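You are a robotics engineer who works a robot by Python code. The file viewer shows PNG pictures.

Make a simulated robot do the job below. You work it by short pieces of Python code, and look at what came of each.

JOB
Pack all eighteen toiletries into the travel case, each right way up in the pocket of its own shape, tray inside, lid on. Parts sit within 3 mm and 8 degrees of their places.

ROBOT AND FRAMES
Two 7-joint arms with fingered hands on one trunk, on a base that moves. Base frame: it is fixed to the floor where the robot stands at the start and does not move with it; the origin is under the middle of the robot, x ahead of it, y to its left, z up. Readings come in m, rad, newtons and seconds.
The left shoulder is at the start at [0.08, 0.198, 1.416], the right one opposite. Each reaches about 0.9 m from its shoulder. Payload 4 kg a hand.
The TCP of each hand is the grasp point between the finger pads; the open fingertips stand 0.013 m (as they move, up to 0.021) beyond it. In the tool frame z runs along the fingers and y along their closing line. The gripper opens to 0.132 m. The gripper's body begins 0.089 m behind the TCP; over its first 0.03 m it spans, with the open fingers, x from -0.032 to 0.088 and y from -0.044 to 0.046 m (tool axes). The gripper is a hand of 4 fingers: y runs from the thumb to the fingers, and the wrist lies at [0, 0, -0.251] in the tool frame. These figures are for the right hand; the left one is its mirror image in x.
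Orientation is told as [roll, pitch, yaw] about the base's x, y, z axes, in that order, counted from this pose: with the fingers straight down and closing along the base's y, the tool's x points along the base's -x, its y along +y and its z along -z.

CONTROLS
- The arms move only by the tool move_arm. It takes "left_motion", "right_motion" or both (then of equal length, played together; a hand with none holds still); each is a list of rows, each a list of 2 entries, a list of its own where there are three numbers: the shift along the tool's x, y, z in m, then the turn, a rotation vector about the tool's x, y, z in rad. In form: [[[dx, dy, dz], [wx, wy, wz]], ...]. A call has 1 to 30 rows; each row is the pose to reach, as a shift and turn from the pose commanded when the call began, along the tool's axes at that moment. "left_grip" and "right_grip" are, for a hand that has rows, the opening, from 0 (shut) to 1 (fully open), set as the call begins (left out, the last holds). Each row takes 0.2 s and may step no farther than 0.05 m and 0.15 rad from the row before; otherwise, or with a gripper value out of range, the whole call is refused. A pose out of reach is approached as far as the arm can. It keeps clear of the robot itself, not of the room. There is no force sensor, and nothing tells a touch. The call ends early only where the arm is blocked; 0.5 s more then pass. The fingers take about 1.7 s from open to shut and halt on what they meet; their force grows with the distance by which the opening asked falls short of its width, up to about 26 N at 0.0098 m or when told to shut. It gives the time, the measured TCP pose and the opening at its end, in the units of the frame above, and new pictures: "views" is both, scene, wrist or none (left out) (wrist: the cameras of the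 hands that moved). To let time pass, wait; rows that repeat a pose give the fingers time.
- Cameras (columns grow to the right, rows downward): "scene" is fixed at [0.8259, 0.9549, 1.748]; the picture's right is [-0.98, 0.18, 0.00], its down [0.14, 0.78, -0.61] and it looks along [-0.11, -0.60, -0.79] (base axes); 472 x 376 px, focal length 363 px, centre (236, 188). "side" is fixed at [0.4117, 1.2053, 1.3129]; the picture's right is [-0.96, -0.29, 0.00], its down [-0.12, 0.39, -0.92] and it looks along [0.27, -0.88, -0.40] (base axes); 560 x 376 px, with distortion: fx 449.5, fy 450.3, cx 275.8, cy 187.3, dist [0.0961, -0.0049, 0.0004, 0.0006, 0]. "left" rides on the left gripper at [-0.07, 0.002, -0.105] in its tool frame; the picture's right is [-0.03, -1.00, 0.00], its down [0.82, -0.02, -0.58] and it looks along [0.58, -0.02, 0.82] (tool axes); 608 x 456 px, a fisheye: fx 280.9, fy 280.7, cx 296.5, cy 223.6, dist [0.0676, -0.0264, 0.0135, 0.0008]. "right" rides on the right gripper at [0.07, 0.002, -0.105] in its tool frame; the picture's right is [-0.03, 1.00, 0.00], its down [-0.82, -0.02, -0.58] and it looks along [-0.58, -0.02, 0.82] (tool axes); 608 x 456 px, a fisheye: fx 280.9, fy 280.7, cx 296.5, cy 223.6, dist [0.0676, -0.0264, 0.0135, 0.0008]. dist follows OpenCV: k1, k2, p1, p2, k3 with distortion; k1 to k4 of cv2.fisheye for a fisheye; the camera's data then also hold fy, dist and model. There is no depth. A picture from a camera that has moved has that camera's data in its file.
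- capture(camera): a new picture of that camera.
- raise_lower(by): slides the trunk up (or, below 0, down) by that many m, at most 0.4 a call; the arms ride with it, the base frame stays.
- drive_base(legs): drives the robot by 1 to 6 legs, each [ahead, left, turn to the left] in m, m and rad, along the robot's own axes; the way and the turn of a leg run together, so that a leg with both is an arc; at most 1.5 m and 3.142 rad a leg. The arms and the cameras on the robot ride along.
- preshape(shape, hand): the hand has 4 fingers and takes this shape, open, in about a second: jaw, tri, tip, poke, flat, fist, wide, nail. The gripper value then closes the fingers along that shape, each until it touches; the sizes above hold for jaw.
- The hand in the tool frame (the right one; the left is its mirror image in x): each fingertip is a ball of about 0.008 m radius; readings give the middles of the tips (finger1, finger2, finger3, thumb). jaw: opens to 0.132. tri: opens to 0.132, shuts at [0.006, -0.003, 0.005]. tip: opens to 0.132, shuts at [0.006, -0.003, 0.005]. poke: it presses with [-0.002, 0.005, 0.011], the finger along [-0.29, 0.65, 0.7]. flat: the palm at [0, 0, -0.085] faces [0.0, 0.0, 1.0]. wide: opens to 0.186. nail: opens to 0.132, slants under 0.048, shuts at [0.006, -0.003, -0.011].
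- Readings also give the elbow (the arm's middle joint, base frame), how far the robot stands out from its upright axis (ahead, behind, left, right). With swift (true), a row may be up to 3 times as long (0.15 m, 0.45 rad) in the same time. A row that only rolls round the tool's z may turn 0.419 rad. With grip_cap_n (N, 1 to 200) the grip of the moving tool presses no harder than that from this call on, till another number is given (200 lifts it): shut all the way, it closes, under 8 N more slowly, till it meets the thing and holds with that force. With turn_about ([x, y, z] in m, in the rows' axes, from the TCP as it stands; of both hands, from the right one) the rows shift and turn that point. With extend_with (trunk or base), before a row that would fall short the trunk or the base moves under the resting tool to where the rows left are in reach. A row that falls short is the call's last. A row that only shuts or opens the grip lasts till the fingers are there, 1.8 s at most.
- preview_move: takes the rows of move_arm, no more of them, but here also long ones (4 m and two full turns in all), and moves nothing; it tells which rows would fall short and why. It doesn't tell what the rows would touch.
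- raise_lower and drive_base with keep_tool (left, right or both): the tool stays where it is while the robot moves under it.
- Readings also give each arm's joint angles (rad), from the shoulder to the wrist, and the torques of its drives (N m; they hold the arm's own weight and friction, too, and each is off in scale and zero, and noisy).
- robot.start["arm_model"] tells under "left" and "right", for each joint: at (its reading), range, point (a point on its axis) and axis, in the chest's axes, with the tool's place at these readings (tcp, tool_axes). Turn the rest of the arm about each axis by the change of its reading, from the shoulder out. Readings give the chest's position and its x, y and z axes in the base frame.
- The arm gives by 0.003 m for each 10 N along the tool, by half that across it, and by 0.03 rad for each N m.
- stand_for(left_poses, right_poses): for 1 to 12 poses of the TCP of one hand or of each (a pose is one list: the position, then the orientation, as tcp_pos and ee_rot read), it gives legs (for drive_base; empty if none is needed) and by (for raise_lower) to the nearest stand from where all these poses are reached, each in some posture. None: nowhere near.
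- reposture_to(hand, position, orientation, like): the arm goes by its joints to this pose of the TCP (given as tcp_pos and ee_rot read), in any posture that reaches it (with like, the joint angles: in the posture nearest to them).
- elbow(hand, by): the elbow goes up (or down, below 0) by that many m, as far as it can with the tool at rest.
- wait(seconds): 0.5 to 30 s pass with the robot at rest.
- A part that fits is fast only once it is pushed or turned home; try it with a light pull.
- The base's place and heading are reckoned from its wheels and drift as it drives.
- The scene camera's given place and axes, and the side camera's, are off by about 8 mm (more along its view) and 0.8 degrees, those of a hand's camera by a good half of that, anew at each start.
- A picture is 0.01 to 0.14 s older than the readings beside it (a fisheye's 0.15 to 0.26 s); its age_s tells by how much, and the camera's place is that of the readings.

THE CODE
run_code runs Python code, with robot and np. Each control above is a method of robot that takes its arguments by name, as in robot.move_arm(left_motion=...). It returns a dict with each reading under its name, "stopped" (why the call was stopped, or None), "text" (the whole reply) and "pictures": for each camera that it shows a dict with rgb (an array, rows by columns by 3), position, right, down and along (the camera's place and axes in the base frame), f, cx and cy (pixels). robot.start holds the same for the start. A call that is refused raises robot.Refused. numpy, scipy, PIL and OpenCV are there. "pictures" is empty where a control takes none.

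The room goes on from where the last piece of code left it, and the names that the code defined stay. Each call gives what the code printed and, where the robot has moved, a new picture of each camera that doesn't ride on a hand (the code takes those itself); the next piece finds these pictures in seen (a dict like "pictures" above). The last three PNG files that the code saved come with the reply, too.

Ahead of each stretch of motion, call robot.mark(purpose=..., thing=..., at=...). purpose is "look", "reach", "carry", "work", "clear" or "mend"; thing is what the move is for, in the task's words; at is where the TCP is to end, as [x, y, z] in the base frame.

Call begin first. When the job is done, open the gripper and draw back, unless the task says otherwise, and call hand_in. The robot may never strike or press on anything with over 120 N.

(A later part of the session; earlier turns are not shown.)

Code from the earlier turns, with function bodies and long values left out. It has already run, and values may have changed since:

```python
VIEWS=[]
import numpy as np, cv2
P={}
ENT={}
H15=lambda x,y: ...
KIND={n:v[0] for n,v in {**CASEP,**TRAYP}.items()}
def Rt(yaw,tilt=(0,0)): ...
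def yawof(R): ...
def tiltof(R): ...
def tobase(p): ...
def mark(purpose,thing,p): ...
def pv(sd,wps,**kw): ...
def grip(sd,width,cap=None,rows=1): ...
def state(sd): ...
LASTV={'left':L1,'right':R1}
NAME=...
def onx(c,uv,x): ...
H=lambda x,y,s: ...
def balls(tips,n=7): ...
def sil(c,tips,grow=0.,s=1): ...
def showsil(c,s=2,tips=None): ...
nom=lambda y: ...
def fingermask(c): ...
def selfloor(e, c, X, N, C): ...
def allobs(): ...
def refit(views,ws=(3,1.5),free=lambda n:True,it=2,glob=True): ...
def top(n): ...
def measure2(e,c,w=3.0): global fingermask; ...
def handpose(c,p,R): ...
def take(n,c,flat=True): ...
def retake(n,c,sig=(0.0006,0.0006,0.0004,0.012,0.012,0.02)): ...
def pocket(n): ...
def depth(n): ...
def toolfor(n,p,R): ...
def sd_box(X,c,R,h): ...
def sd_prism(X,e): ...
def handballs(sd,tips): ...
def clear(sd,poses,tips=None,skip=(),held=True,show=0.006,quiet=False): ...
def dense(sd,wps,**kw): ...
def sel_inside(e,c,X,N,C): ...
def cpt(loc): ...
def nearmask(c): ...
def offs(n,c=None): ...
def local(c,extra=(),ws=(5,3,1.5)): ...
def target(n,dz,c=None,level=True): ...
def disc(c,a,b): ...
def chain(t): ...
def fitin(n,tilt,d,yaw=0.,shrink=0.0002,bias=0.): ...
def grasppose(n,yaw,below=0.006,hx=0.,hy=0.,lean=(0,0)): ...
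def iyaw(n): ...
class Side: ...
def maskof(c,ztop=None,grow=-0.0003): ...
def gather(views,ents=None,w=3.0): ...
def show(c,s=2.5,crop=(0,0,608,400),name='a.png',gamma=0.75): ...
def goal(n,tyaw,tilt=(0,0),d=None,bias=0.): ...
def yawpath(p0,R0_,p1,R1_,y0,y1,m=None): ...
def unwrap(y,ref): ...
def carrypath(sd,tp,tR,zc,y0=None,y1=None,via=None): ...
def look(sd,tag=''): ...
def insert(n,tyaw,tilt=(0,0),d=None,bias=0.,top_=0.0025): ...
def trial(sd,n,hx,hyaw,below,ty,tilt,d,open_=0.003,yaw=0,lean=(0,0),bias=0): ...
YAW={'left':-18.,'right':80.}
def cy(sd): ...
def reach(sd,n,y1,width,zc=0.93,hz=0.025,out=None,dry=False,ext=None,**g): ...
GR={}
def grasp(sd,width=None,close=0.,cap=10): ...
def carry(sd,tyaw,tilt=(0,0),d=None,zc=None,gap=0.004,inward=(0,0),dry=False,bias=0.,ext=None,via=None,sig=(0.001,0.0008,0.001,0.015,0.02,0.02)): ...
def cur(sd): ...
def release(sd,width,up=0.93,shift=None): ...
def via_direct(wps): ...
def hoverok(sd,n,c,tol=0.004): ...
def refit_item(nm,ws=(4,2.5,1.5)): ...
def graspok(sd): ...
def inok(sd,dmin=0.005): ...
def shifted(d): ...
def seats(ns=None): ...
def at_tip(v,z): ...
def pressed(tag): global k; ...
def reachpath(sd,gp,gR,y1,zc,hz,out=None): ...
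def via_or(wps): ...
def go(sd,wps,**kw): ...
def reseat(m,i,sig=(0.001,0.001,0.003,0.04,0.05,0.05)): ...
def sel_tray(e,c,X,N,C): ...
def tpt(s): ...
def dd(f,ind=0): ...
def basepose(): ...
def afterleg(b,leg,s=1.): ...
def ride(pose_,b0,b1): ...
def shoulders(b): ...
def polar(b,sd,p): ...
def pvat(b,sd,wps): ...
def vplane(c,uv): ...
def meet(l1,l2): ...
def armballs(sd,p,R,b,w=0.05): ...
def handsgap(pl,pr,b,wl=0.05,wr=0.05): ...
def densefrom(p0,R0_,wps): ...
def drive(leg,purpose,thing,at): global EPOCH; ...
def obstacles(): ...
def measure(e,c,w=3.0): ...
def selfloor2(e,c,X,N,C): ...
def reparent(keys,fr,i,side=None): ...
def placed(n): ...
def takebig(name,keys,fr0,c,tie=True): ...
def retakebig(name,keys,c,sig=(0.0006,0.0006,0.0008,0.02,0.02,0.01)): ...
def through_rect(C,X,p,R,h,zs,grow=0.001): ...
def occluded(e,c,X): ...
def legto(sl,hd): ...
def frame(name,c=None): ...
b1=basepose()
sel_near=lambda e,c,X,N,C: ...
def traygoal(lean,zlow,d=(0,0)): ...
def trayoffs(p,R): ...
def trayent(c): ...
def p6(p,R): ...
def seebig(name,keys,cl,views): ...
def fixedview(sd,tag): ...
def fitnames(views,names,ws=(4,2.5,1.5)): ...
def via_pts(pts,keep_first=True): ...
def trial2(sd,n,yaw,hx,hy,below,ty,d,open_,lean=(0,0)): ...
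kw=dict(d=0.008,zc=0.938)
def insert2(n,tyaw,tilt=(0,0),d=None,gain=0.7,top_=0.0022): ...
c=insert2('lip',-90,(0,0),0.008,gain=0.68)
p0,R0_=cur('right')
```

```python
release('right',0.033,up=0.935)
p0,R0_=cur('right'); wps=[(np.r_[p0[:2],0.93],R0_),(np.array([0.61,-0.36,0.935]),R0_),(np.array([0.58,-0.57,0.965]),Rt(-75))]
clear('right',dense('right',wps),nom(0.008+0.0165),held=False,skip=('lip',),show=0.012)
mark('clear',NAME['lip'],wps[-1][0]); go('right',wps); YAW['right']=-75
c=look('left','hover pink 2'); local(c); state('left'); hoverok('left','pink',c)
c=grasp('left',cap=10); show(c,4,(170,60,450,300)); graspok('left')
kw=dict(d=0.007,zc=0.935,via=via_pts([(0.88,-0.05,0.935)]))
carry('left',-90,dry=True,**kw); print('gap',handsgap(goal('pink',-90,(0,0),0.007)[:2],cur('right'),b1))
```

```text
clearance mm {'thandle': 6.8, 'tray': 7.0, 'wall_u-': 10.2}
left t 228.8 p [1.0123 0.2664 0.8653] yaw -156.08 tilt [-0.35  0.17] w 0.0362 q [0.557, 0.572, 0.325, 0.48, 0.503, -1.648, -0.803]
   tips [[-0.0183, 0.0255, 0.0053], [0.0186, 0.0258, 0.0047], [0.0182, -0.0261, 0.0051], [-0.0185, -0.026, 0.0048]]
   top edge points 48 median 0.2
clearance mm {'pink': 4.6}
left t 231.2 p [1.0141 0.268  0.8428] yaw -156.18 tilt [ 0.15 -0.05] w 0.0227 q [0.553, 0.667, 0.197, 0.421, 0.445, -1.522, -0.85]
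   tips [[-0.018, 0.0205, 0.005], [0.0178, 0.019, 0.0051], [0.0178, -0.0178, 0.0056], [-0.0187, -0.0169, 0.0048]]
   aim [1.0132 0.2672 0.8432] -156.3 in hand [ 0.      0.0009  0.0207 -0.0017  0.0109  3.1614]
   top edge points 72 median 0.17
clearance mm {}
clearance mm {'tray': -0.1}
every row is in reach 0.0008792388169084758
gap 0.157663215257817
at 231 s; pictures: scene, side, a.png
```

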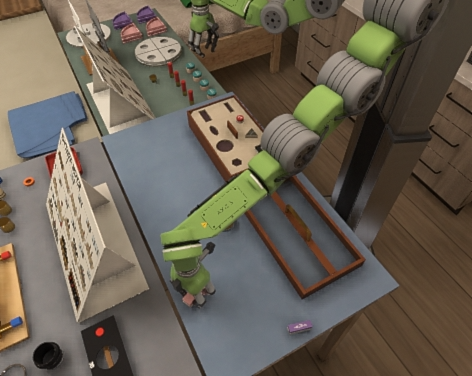

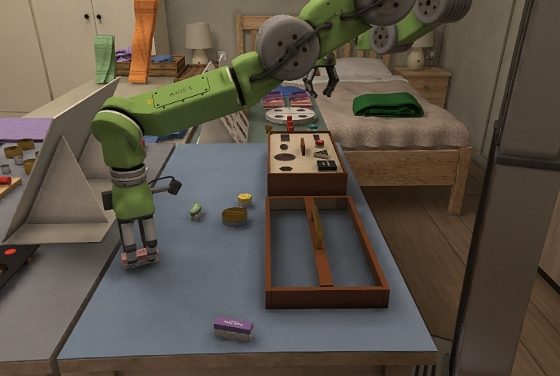

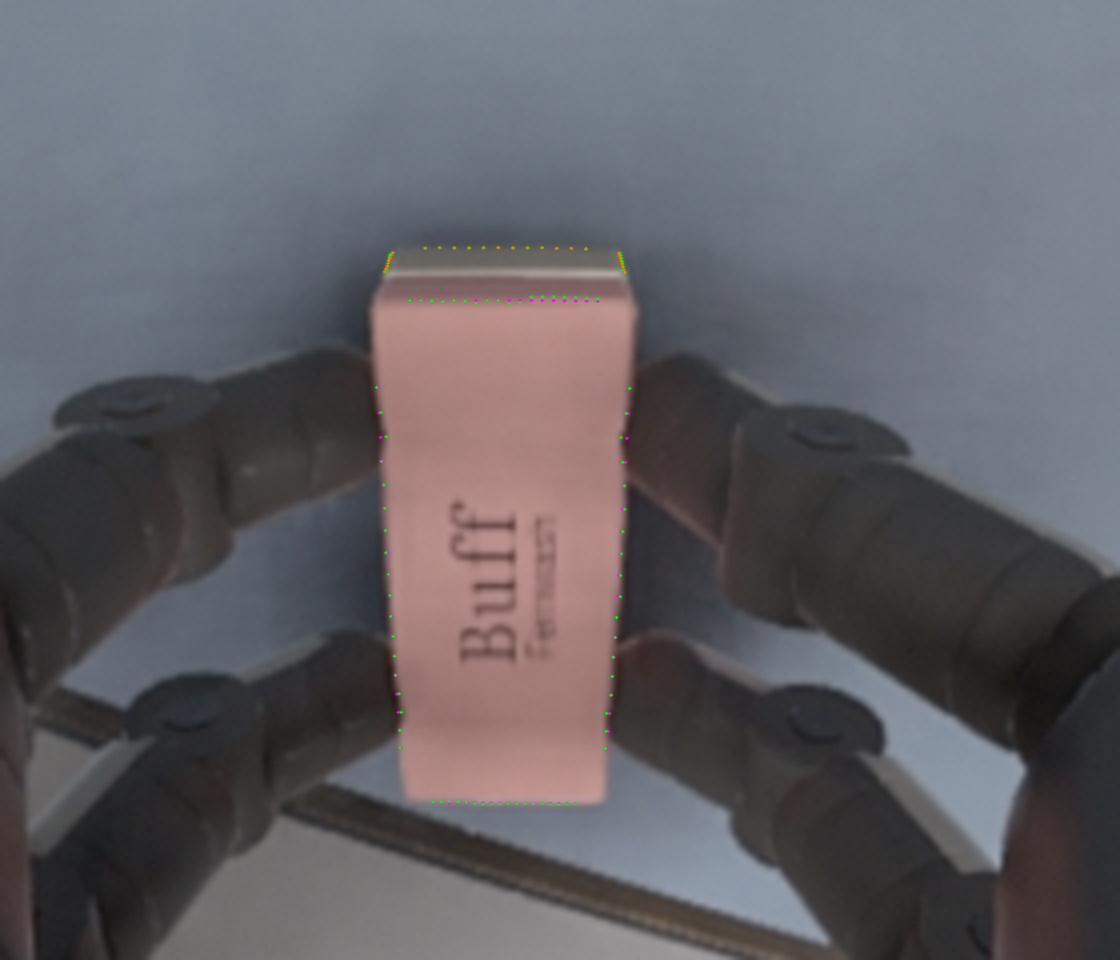

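```python
kw=dict(d=0.0065,zc=0.935)
carry('left',-90,dry=True,**kw)
c=carry('left',-90,**kw); show(c,2.5); seats(['black','tri','lip'])
```

```text
clearance mm {}
clearance mm {'tray': 0.4}
every row is in reach 0.0008792388169084758
clearance mm {}
clearance mm {'tray': 0.4}
(34849, 0.13238264199635683)
pink foot - pocket mm [-1.18 -0.45  5.9 ] yaw -0.29 tilt [ 0.06 -0.5 ] hand [ 0.0002  0.0012  0.0208 -0.      0.0141  3.1621] view [-0.0006 -0.001   0.0013  0.0001 -0.0023  0.0013]
left t 236.5 p [ 0.7098 -0.2969  0.9171] yaw -91.84 tilt [-0.75 -0.47] w 0.0225 q [-0.714, 0.412, 0.761, 0.269, 0.524, -1.712, 1.62]
   tips [[-0.0189, 0.0182, 0.0049], [0.0178, 0.019, 0.0051], [0.0178, -0.0178, 0.0056], [-0.0187, -0.0169, 0.0048]]
black   [-0.5 -1.  -7.6] yaw 0.1 tilt [ 1.  -1.1] sd z 0.4
tri     [-0. -0. -9.] yaw -0.0 tilt [0. 0.] sd z 9000.0
lip     [-0. -0. -9.] yaw 0.0 tilt [0. 0.] sd z 9000.0
at 237 s; pictures: scene, side, a.png
```

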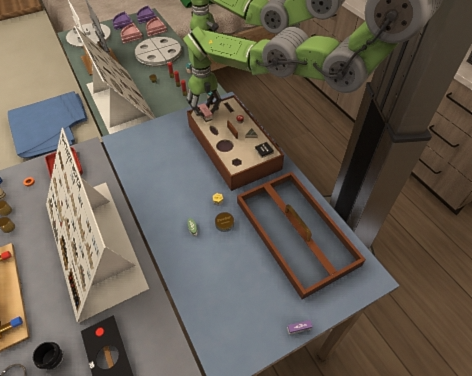

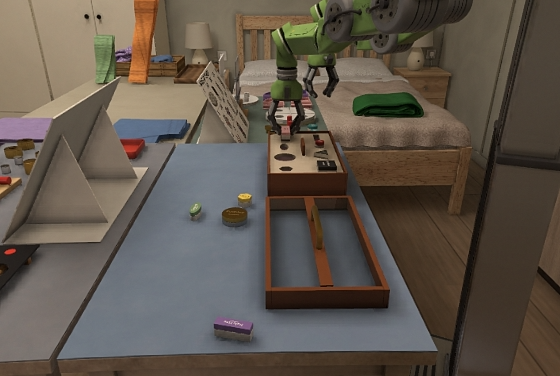

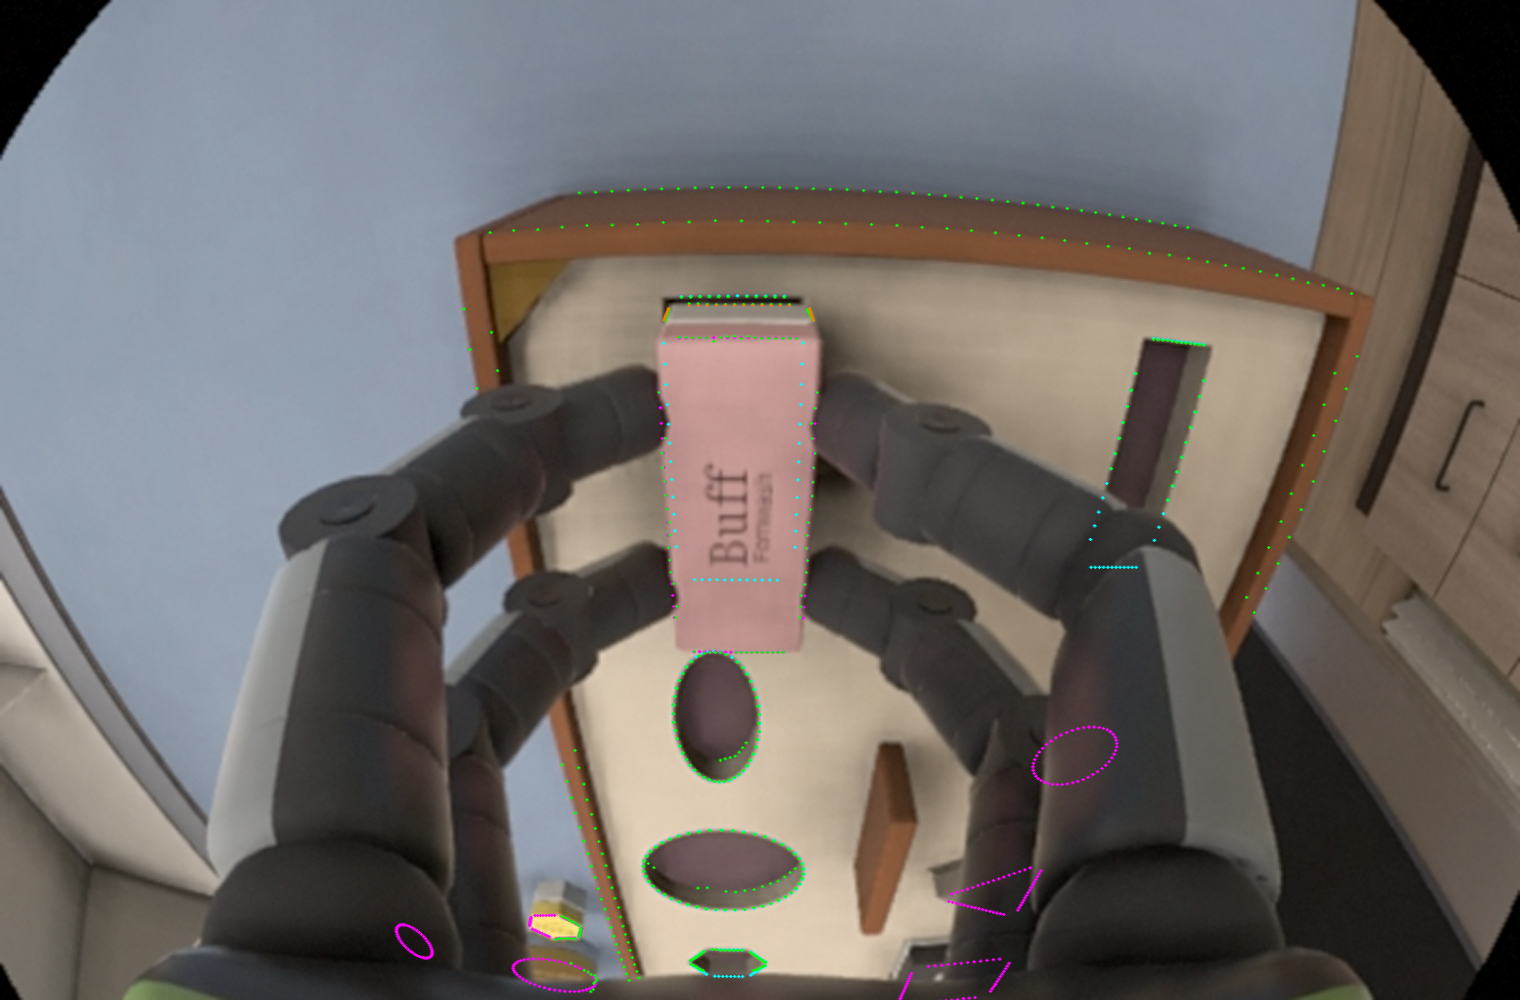

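```python
for v in VIEWS:
    if v['tag'].startswith(('over ','in ')) and v['tag'].split()[1] in KIND and len(v['tag'].split())==2:
        n=v['tag'].split()[1]; k_='h_%s%d'%(n,v['id'])
        if k_ in P:
            p,R=frame(k_,v); print(v['side'],v['tag'],((p-pocket(n)[0])*1000).round(2))
```

```text
right over ground [-1.06  0.2   5.19]
right in ground [ -0.03  -0.72 -11.34]
right over teal [0.44 2.44 5.87]
right in teal [-1.17  0.66 -5.41]
left over brown [2.22 1.24 5.1 ]
left in brown [ -0.11  -0.21 -10.21]
left over gray [-0.74 -0.7   6.14]
left in gray [-0.05  0.25 -8.06]
left over white [ 3.66 -2.02  5.7 ]
left in white [ 0.87  0.76 -4.62]
left over phex [-1.77  2.06  3.86]
left in phex [-0.12  0.2  -9.66]
left over red [1.12 0.33 3.89]
left in red [  0.44  -0.12 -10.39]
left over soap [1.15 0.07 2.78]
left in soap [ 0.38 -0.56 -8.34]
left over blue [ 0.18 -0.47 10.98]
left in blue [ 0.67  1.46 -3.06]
left over orange [-0.22  1.26  8.69]
left in orange [-0.51  0.61 -7.49]
right over black [0.62 0.33 4.44]
right in black [-1.13 -0.64 -7.29]
right over tri [-0.46  1.07  4.99]
right in tri [ 0.47 -0.61 -8.27]
right over lip [0.07 1.21 3.31]
right in lip [-0.1  -0.23 -7.23]
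left over pink [-1.18 -0.45  5.9 ]
at 237 s; pictures: none, as the robot has not moved
```

```python
c=insert2('pink',-90,(0,0),0.0066,gain=0.97,top_=0.003); show(c,4,(170,60,450,300)); inok('left',0.004)
p0,R0_=cur('left'); clear('left',[(p0+[0,0,z],R0_) for z in(0,.005,.01,.02,.04)],nom(0.008+0.017),held=False,skip=('pink',),show=0.008)
```

```text
clearance mm {'tray': 0.4}
pink foot - pocket mm [-0.48  1.29 -7.29] yaw 0.31 tilt [0.2  0.14] hand [0.0001 0.0012 0.0208 0.0024 0.0186 3.164 ] view [-0.0007 -0.0003  0.0005 -0.0013 -0.0022 -0.0001]
left t 237.8 p [ 0.7109 -0.2951  0.904 ] yaw -91.35 tilt [-0.86  0.3 ] w 0.0225 q [-0.707, 0.443, 0.703, 0.26, 0.518, -1.67, 1.599]
   tips [[-0.0189, 0.0182, 0.0049], [0.0178, 0.019, 0.0051], [0.0178, -0.0178, 0.0056], [-0.0187, -0.0169, 0.0048]]
   aim [ 0.7111 -0.2964  0.9047] -91.55 [-0.81  0.02] play 0.86
   top edge points 68 median 0.12
clearance mm {'tray': 0.1}
at 238 s; pictures: scene, side, a.png
```

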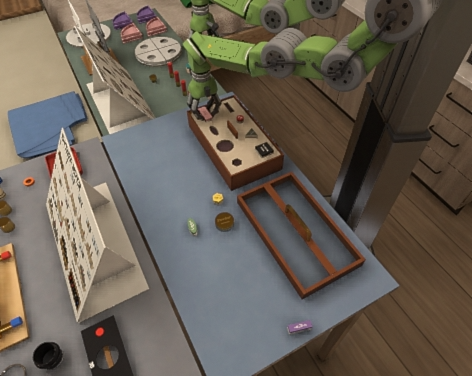

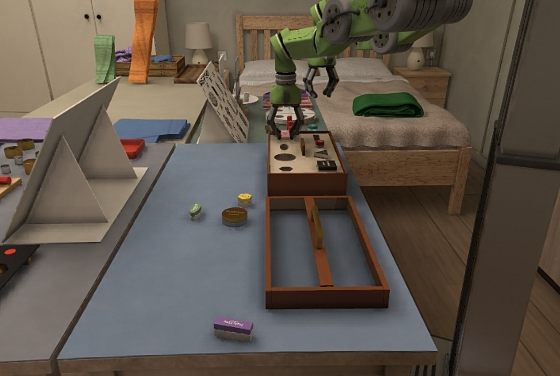

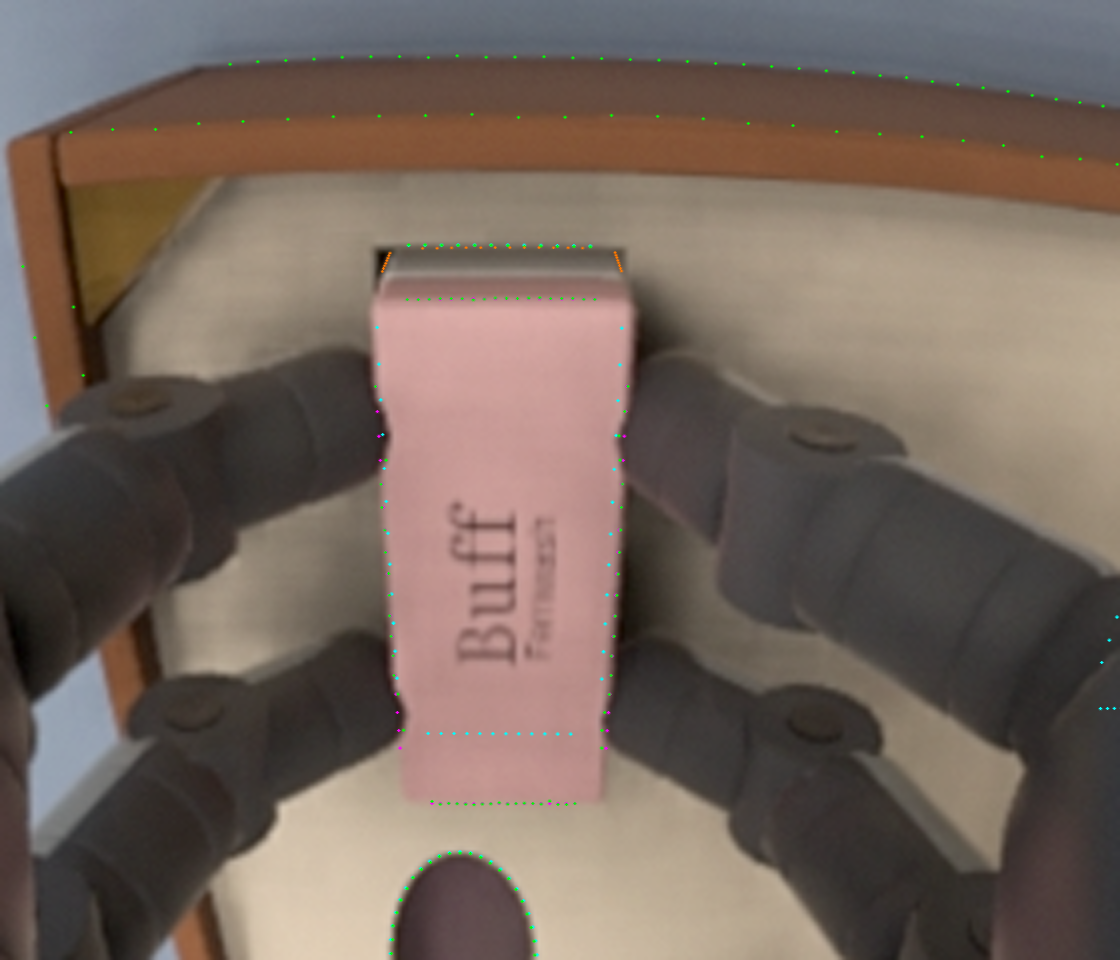

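```python
p0,R0_=cur('left'); out=[(np.r_[p0[:2],0.932],R0_),(np.array([0.90,0.015,0.915]),Rt(-96))]
reach('left','gell',-97.4,0.034,zc=0.89,out=out,dry=True,below=0.005)
release('left',0.034,up=0.932)
c=reach('left','gell',-97.4,0.034,zc=0.89,out=out,below=0.005); show(c,2.5); hoverok('left','gell',c)
for yaw in(-180,-160,-150,-135): trial2('left','powder',yaw,0,0,0.005,0.0295,0.0065,0.004)
for yaw in(-180,-120): trial2('left','yhex',yaw,0,0,0.005,0.011,0.008,0.008)
```

```text
clearance mm {'gell': 8.0}
every row is in reach
clearance mm {'gell': 8.0}
(35429, 0.13283519705778413)
left t 243.3 p [0.9349 0.076  0.8675] yaw -97.26 tilt [-0.16  0.12] w 0.0349 q [0.166, 0.073, 0.883, 0.496, 0.543, -1.745, 0.658]
   tips [[-0.0182, 0.0251, 0.005], [0.0192, 0.0245, 0.0049], [0.0177, -0.025, 0.0054], [-0.018, -0.0245, 0.0046]]
gell    [0.9355 0.0754] 82.6 top 0.8431 item [53.1 22.5] pocket [55.3 24.6] [ 0.0509 -0.0422] sd [0.1 0.1]
   top edge points 47 median 0.25
powder yaw -180 hx 0 hy 0 held {'tray': 1.6} open {'tray': 1.6}
powder yaw -160 hx 0 hy 0 held {'tray': 1.6, 'wall_u+': 6.2} open {'tray': 1.6, 'wall_u+': 4.9}
powder yaw -150 hx 0 hy 0 held {'tray': 1.6, 'wall_u+': 3.1} open {'wall_u+': 1.1, 'tray': 1.6}
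powder yaw -135 hx 0 hy 0 held {'wall_u+': 0.1, 'tray': 1.6} open {'wall_u+': -2.4, 'tray': 1.6}
yhex yaw -180 hx 0 hy 0 held {'tray': 2.2} open {'tray': 2.2}
yhex yaw -120 hx 0 hy 0 held {'tray': 2.2} open {'tray': 2.2}
at 243 s; pictures: scene, side, a.png
```

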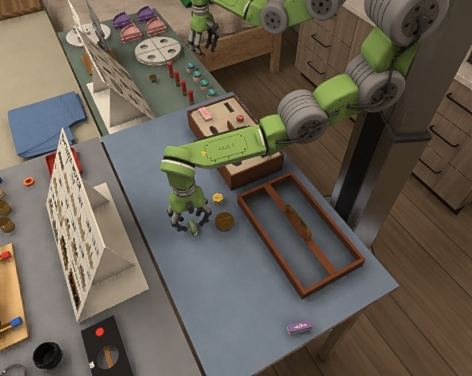

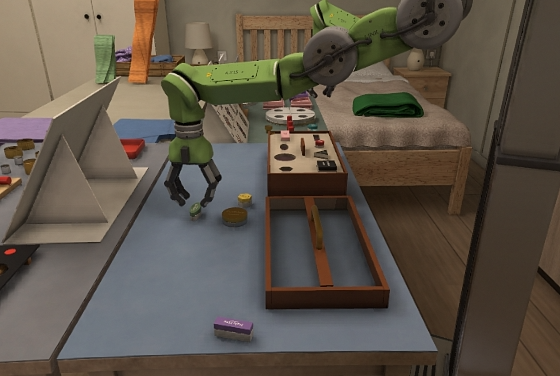

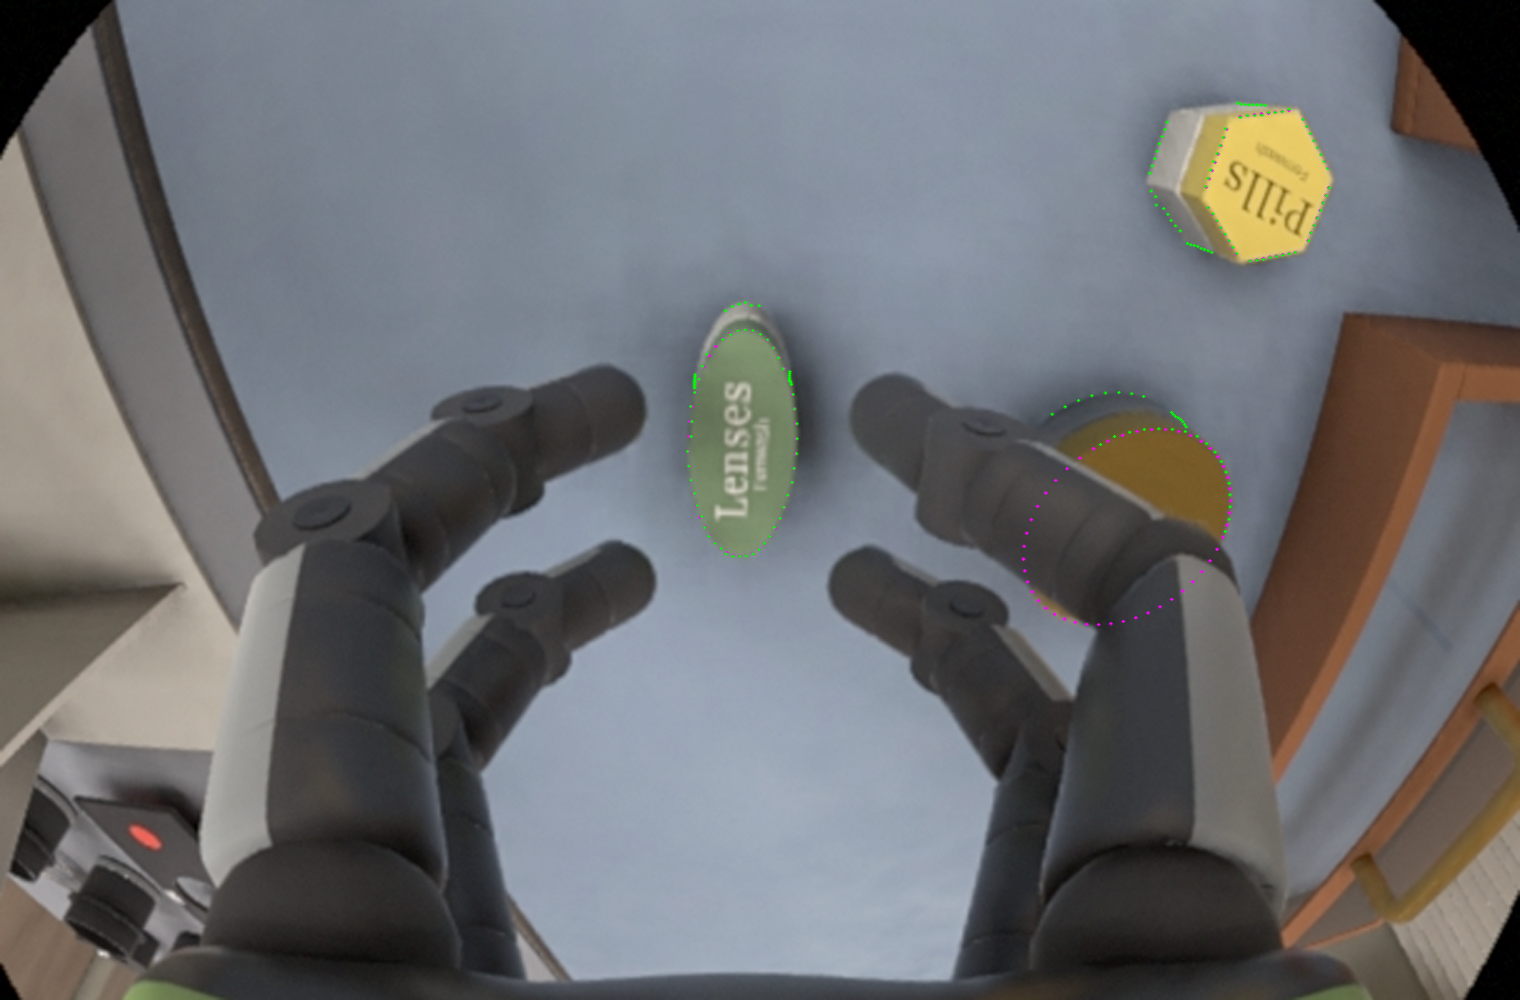

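```python
GR['left'][2]['below']=0.0045
c=grasp('left',cap=9); show(c,4,(170,60,450,300),name='b.png'); graspok('left')
def via_rise(z1): 
    def f(wps):
        a,b,hov=wps[0],wps[-2],wps[-1]; w=[(np.r_[a[0][:2],z1],a[1])]+wps[1:-2]; d=b[0]-a[0]; m=b[0]-d*0.5
        return w+([(m,b[1])] if len(wps)==3 else [])+[b,hov]
    return f
kw=dict(d=0.0068,zc=0.934,via=via_rise(0.885))
carry('left',-90,dry=True,**kw)
```

```text
clearance mm {}
left t 245.9 p [0.9359 0.0745 0.8433] yaw -97.28 tilt [ 0.32 -0.  ] w 0.0137 q [0.159, 0.127, 0.792, 0.469, 0.497, -1.662, 0.63]
   tips [[-0.0174, 0.0138, 0.0047], [0.0187, 0.015, 0.0053], [0.0182, -0.0146, 0.0046], [-0.0179, -0.0123, 0.005]]
   aim [0.9355 0.0754 0.8436] -97.4 in hand [ 0.0016  0.0004  0.0211  0.0042 -0.0035  3.1545]
   top edge points 67 median 0.24
clearance mm {}
clearance mm {'tray': 1.0}
every row is in reach 0.0009934407466868807
at 246 s; pictures: scene, side, b.png
```

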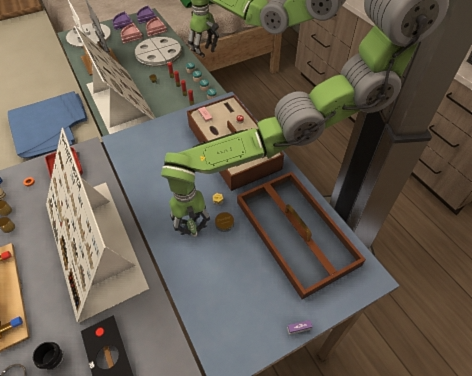

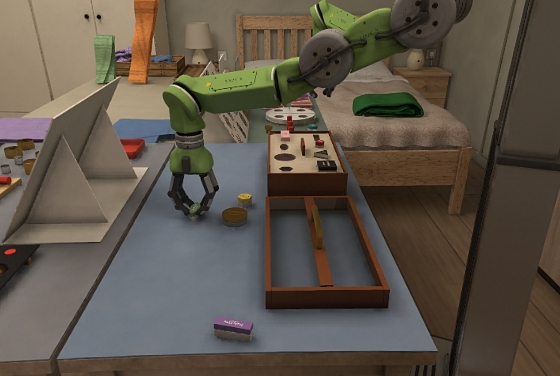

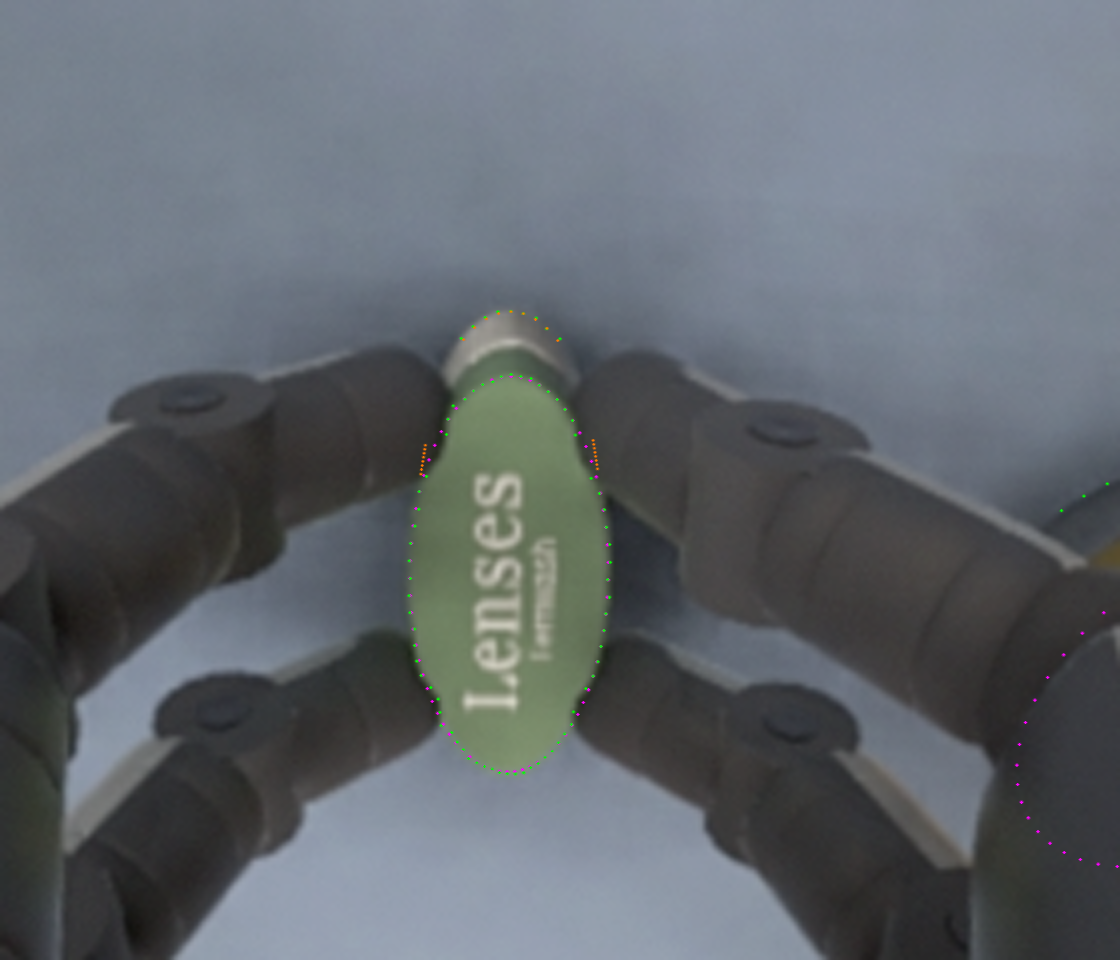

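```python
c=carry('left',-90,**kw); show(c,2.5); seats(['black','tri','lip','pink'])
```

```text
clearance mm {}
clearance mm {'tray': 1.0}
(36065, 0.1333820604887938)
gell foot - pocket mm [-0.24 -1.44  4.96] yaw -0.26 tilt [-0.38 -0.3 ] hand [ 0.0013  0.0006  0.0208  0.0078 -0.011   3.1504] view [-0.0015 -0.0019 -0.0002  0.0014 -0.0001  0.001 ]
left t 249.9 p [ 0.7181 -0.2152  0.9162] yaw -91.14 tilt [0.26 0.13] w 0.0136 q [-0.625, 0.005, 1.129, 0.391, 0.586, -1.85, 1.602]
   tips [[-0.0174, 0.0138, 0.0047], [0.0187, 0.015, 0.0053], [0.0182, -0.0146, 0.0046], [-0.0179, -0.0123, 0.005]]
black   [-0.5 -1.  -7.6] yaw 0.1 tilt [ 0.9 -1.1] sd z 0.4
tri     [-0.  -0.1 -9. ] yaw -0.0 tilt [0. 0.] sd z 9000.0
lip     [-0.1  0.1 -8. ] yaw -0.0 tilt [0.7 0. ] sd z 0.8
pink    [ 0.1  0.4 -9.1] yaw 0.0 tilt [-0.3 -0.3] sd z 0.6
at 250 s; pictures: scene, side, a.png
```

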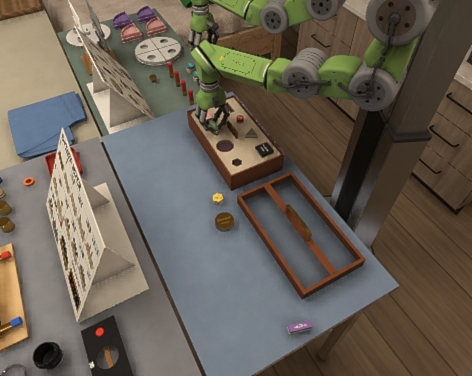

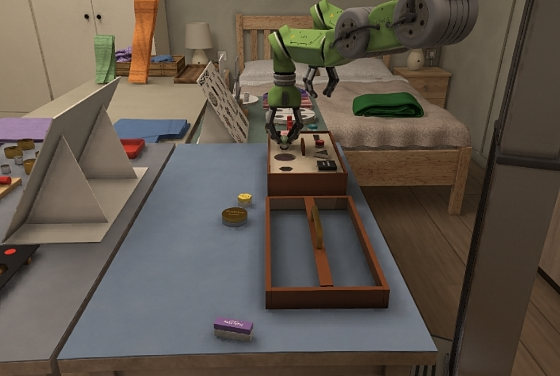

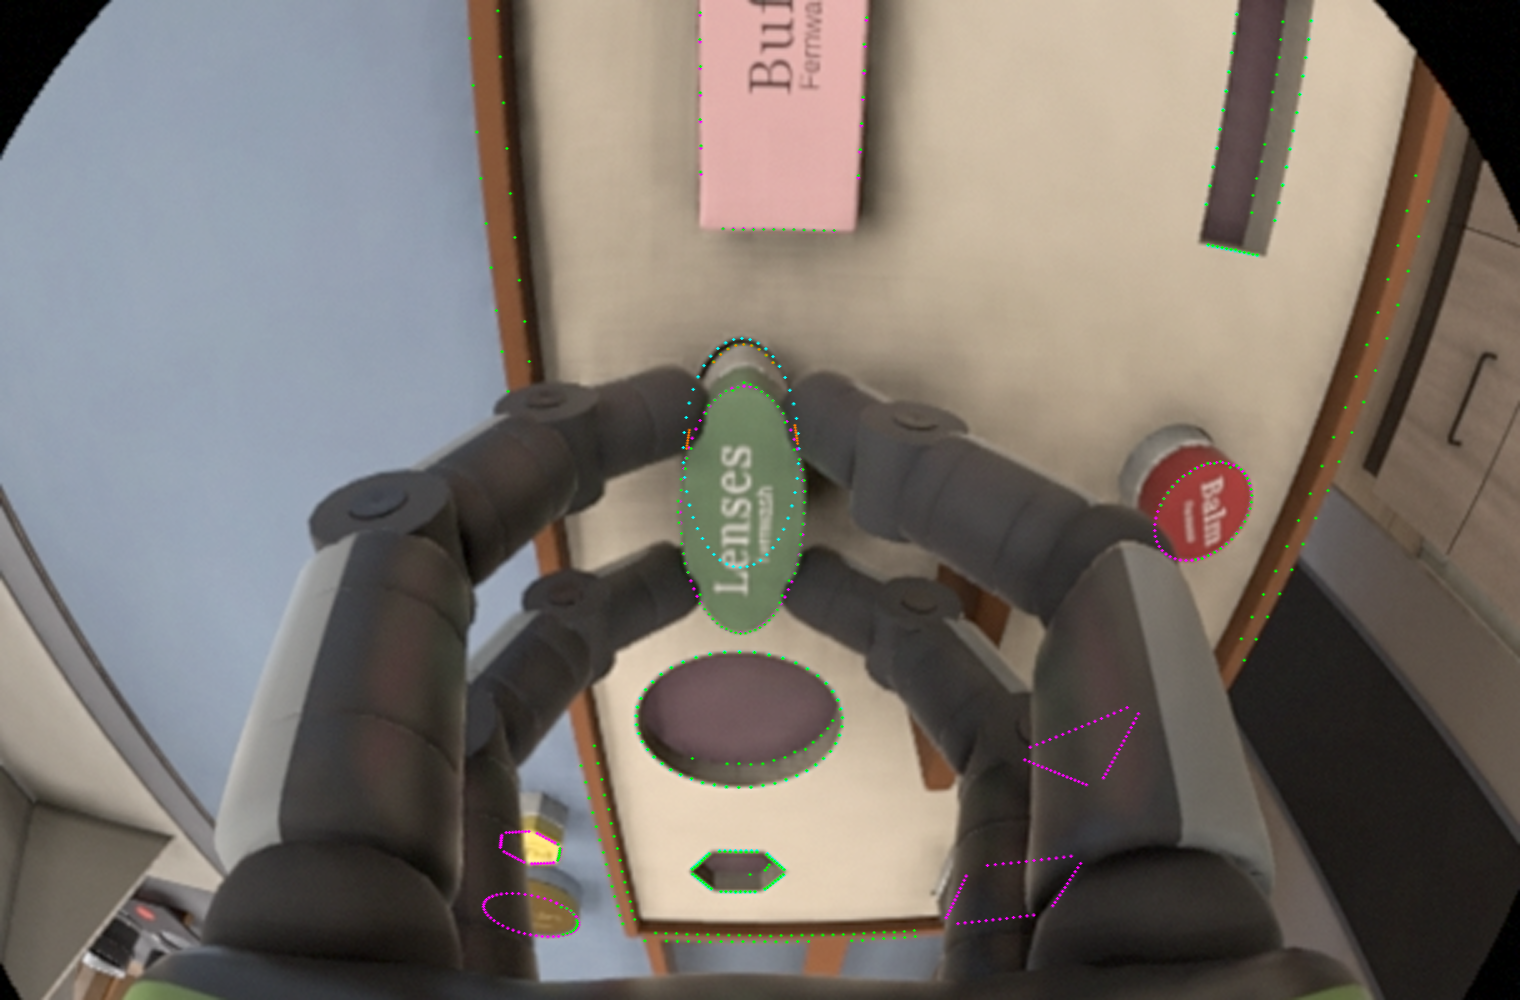

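```python
c=insert2('gell',-90,(0,0),0.0068,gain=0.6,top_=0.003); show(c,4,(170,60,450,300)); inok('left',0.004)
p0,R0_=cur('left'); clear('left',[(p0+[0,0,z],R0_) for z in(0,.005,.01,.02,.04)],nom(0.008+0.014),held=False,skip=('gell',),show=0.008)
```

```text
clearance mm {'tray': 0.8}
gell foot - pocket mm [ 0.17  0.98 -7.3 ] yaw 0.20 tilt [ 0.52 -0.  ] hand [ 0.0017  0.0005  0.0212  0.0084 -0.0015  3.1529] view [-0.001  -0.0001  0.0005  0.0002 -0.0014  0.0009]
left t 251.0 p [ 0.7187 -0.2132  0.9043] yaw -90.81 tilt [0.61 0.48] w 0.0136 q [-0.621, 0.028, 1.087, 0.379, 0.574, -1.819, 1.59]
   tips [[-0.0174, 0.0138, 0.0047], [0.0187, 0.015, 0.0053], [0.0182, -0.0146, 0.0046], [-0.0179, -0.0123, 0.005]]
   aim [ 0.7184 -0.2144  0.9044] -90.88 [0.64 0.44] play 0.99
   top edge points 65 median 0.2
clearance mm {'tray': 0.5, 'thandle': 3.7}
at 251 s; pictures: scene, side, a.png
```

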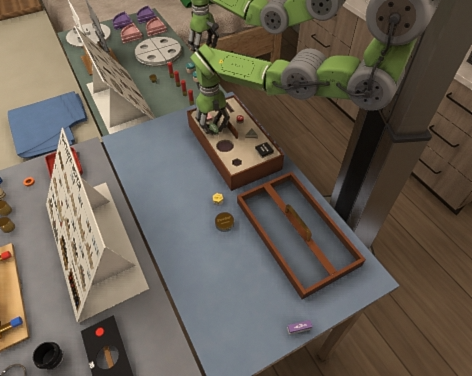

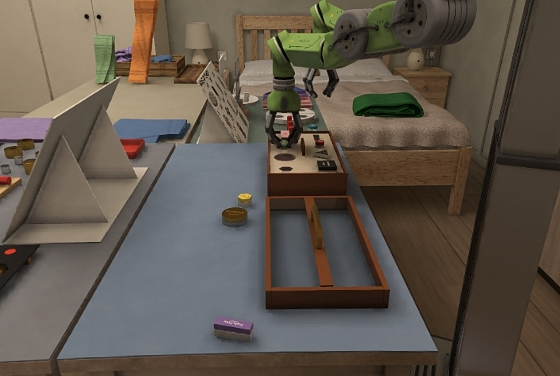

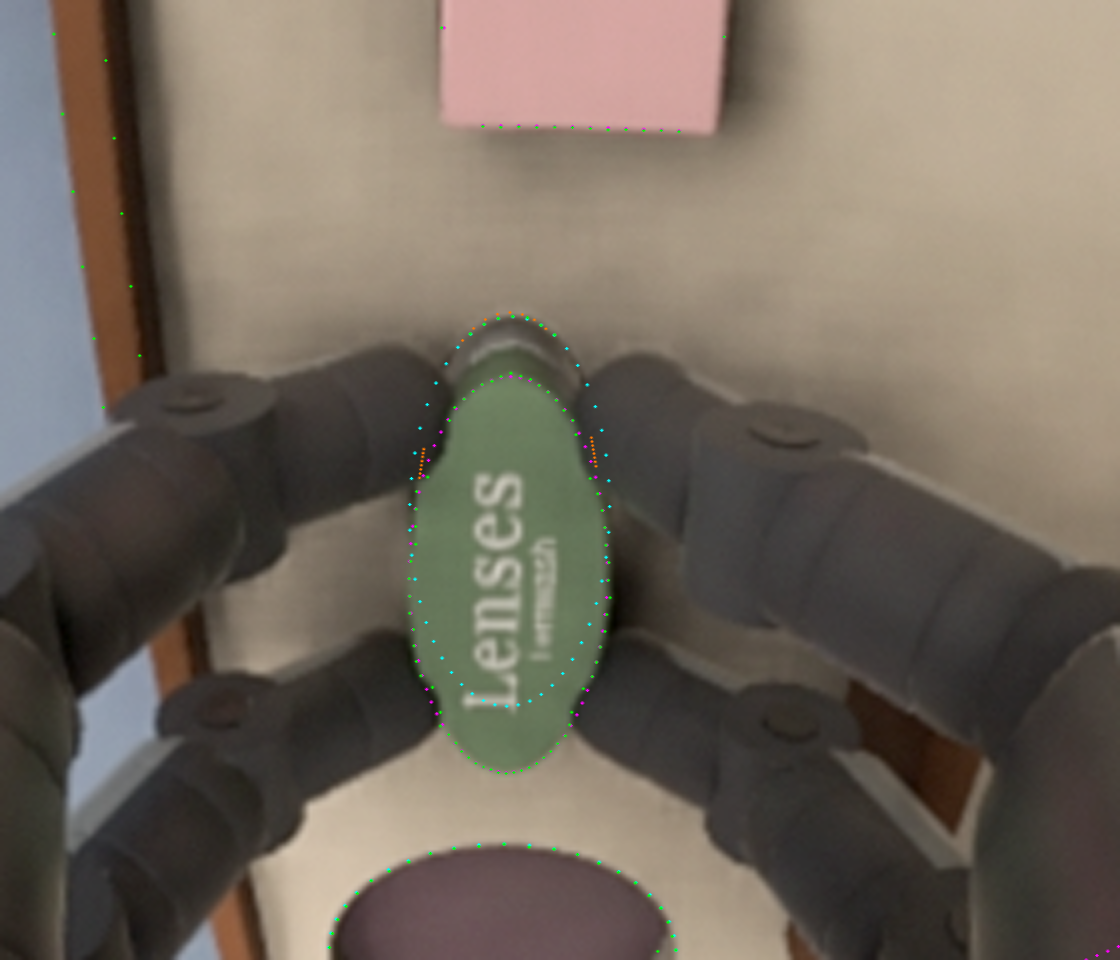

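```python
p0,R0_=cur('left'); out=[(np.r_[p0[:2],0.932],R0_),(np.array([0.87,0.0,0.925]),Rt(-65)),(np.array([0.895,0.26,0.905]),Rt(-37))]
reach('left','purpn',-15.3,0.028,zc=0.89,out=out,dry=True,below=0.0055)
release('left',0.028,up=0.932)
c=reach('left','purpn',-15.3,0.028,zc=0.89,out=out,below=0.0055); show(c,2.5); hoverok('left','purpn',c)
```

```text
clearance mm {'purpn': 5.6}
every row is in reach
clearance mm {'purpn': 5.6}
(36567, 0.13390977673963667)
left t 257.5 p [0.8224 0.4711 0.8684] yaw -15.35 tilt [-0.21  0.31] w 0.0274 q [1.094, -0.101, 1.101, 0.436, 0.532, -1.735, 1.155]
   tips [[-0.0176, 0.0216, 0.0048], [0.0184, 0.021, 0.005], [0.0174, -0.0218, 0.0052], [-0.0172, -0.0214, 0.0047]]
purpn   [0.8211 0.4702] -15.3 top 0.8454 item [56.8 16.6] pocket [59.4 18.6] [-0.0508 -0.1265] sd [0.1 0.1]
   top edge points 48 median 0.3
at 258 s; pictures: scene, side, a.png
```

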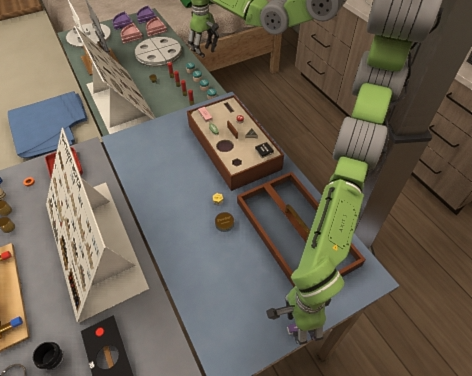

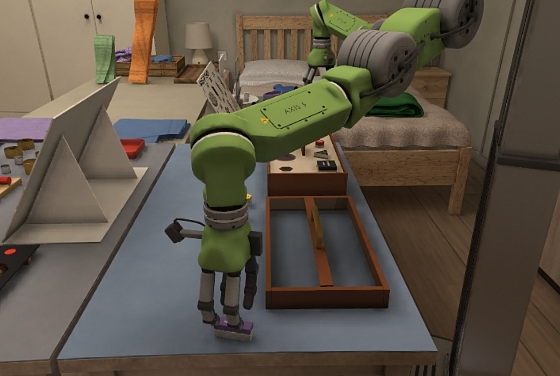

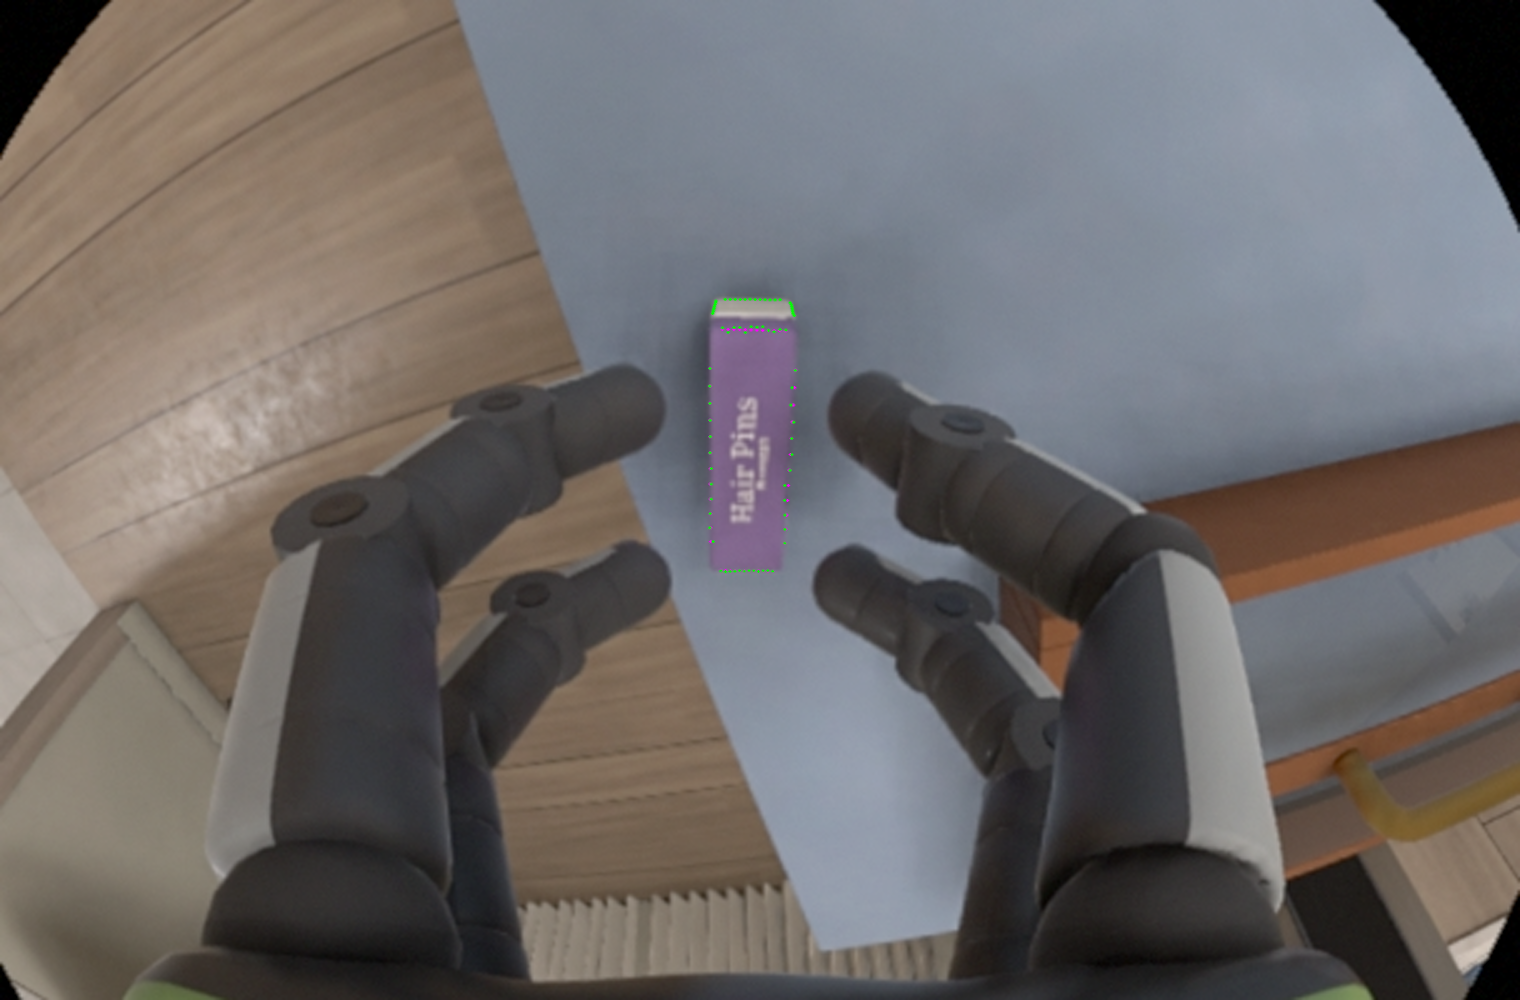

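```python
c=grasp('left',cap=9); show(c,4,(170,60,450,300),name='b.png'); graspok('left')
def via_low(pts,z1):
    f=via_pts(pts)
    def g(wps):
        w=f(wps); return [(np.r_[w[0][0][:2],z1],w[0][1])]+w[1:]
    return g
kw=dict(d=0.008,zc=0.946,via=via_low([(0.89,0.25,0.905),(0.845,-0.04,0.95)],0.885))
carry('left',-90,dry=True,**kw)
```

```text
clearance mm {'purpn': 4.7}
left t 259.5 p [0.8213 0.4701 0.8449] yaw -15.43 tilt [ 0.09 -0.34] w 0.0131 q [1.096, -0.079, 1.03, 0.435, 0.501, -1.651, 1.115]
   tips [[-0.018, 0.0148, 0.0057], [0.0179, 0.0144, 0.0051], [0.0184, -0.0141, 0.0055], [-0.0188, -0.0142, 0.0053]]
   aim [0.8211 0.4702 0.8449] -15.3 in hand [ 0.0004  0.0003  0.023  -0.0065 -0.0037  0.0123]
   top edge points 72 median 0.38
clearance mm {'item:thandle': 5.5}
clearance mm {'tray': 1.3}
every row is in reach 0.0009649861164285189
at 260 s; pictures: scene, side, b.png
```

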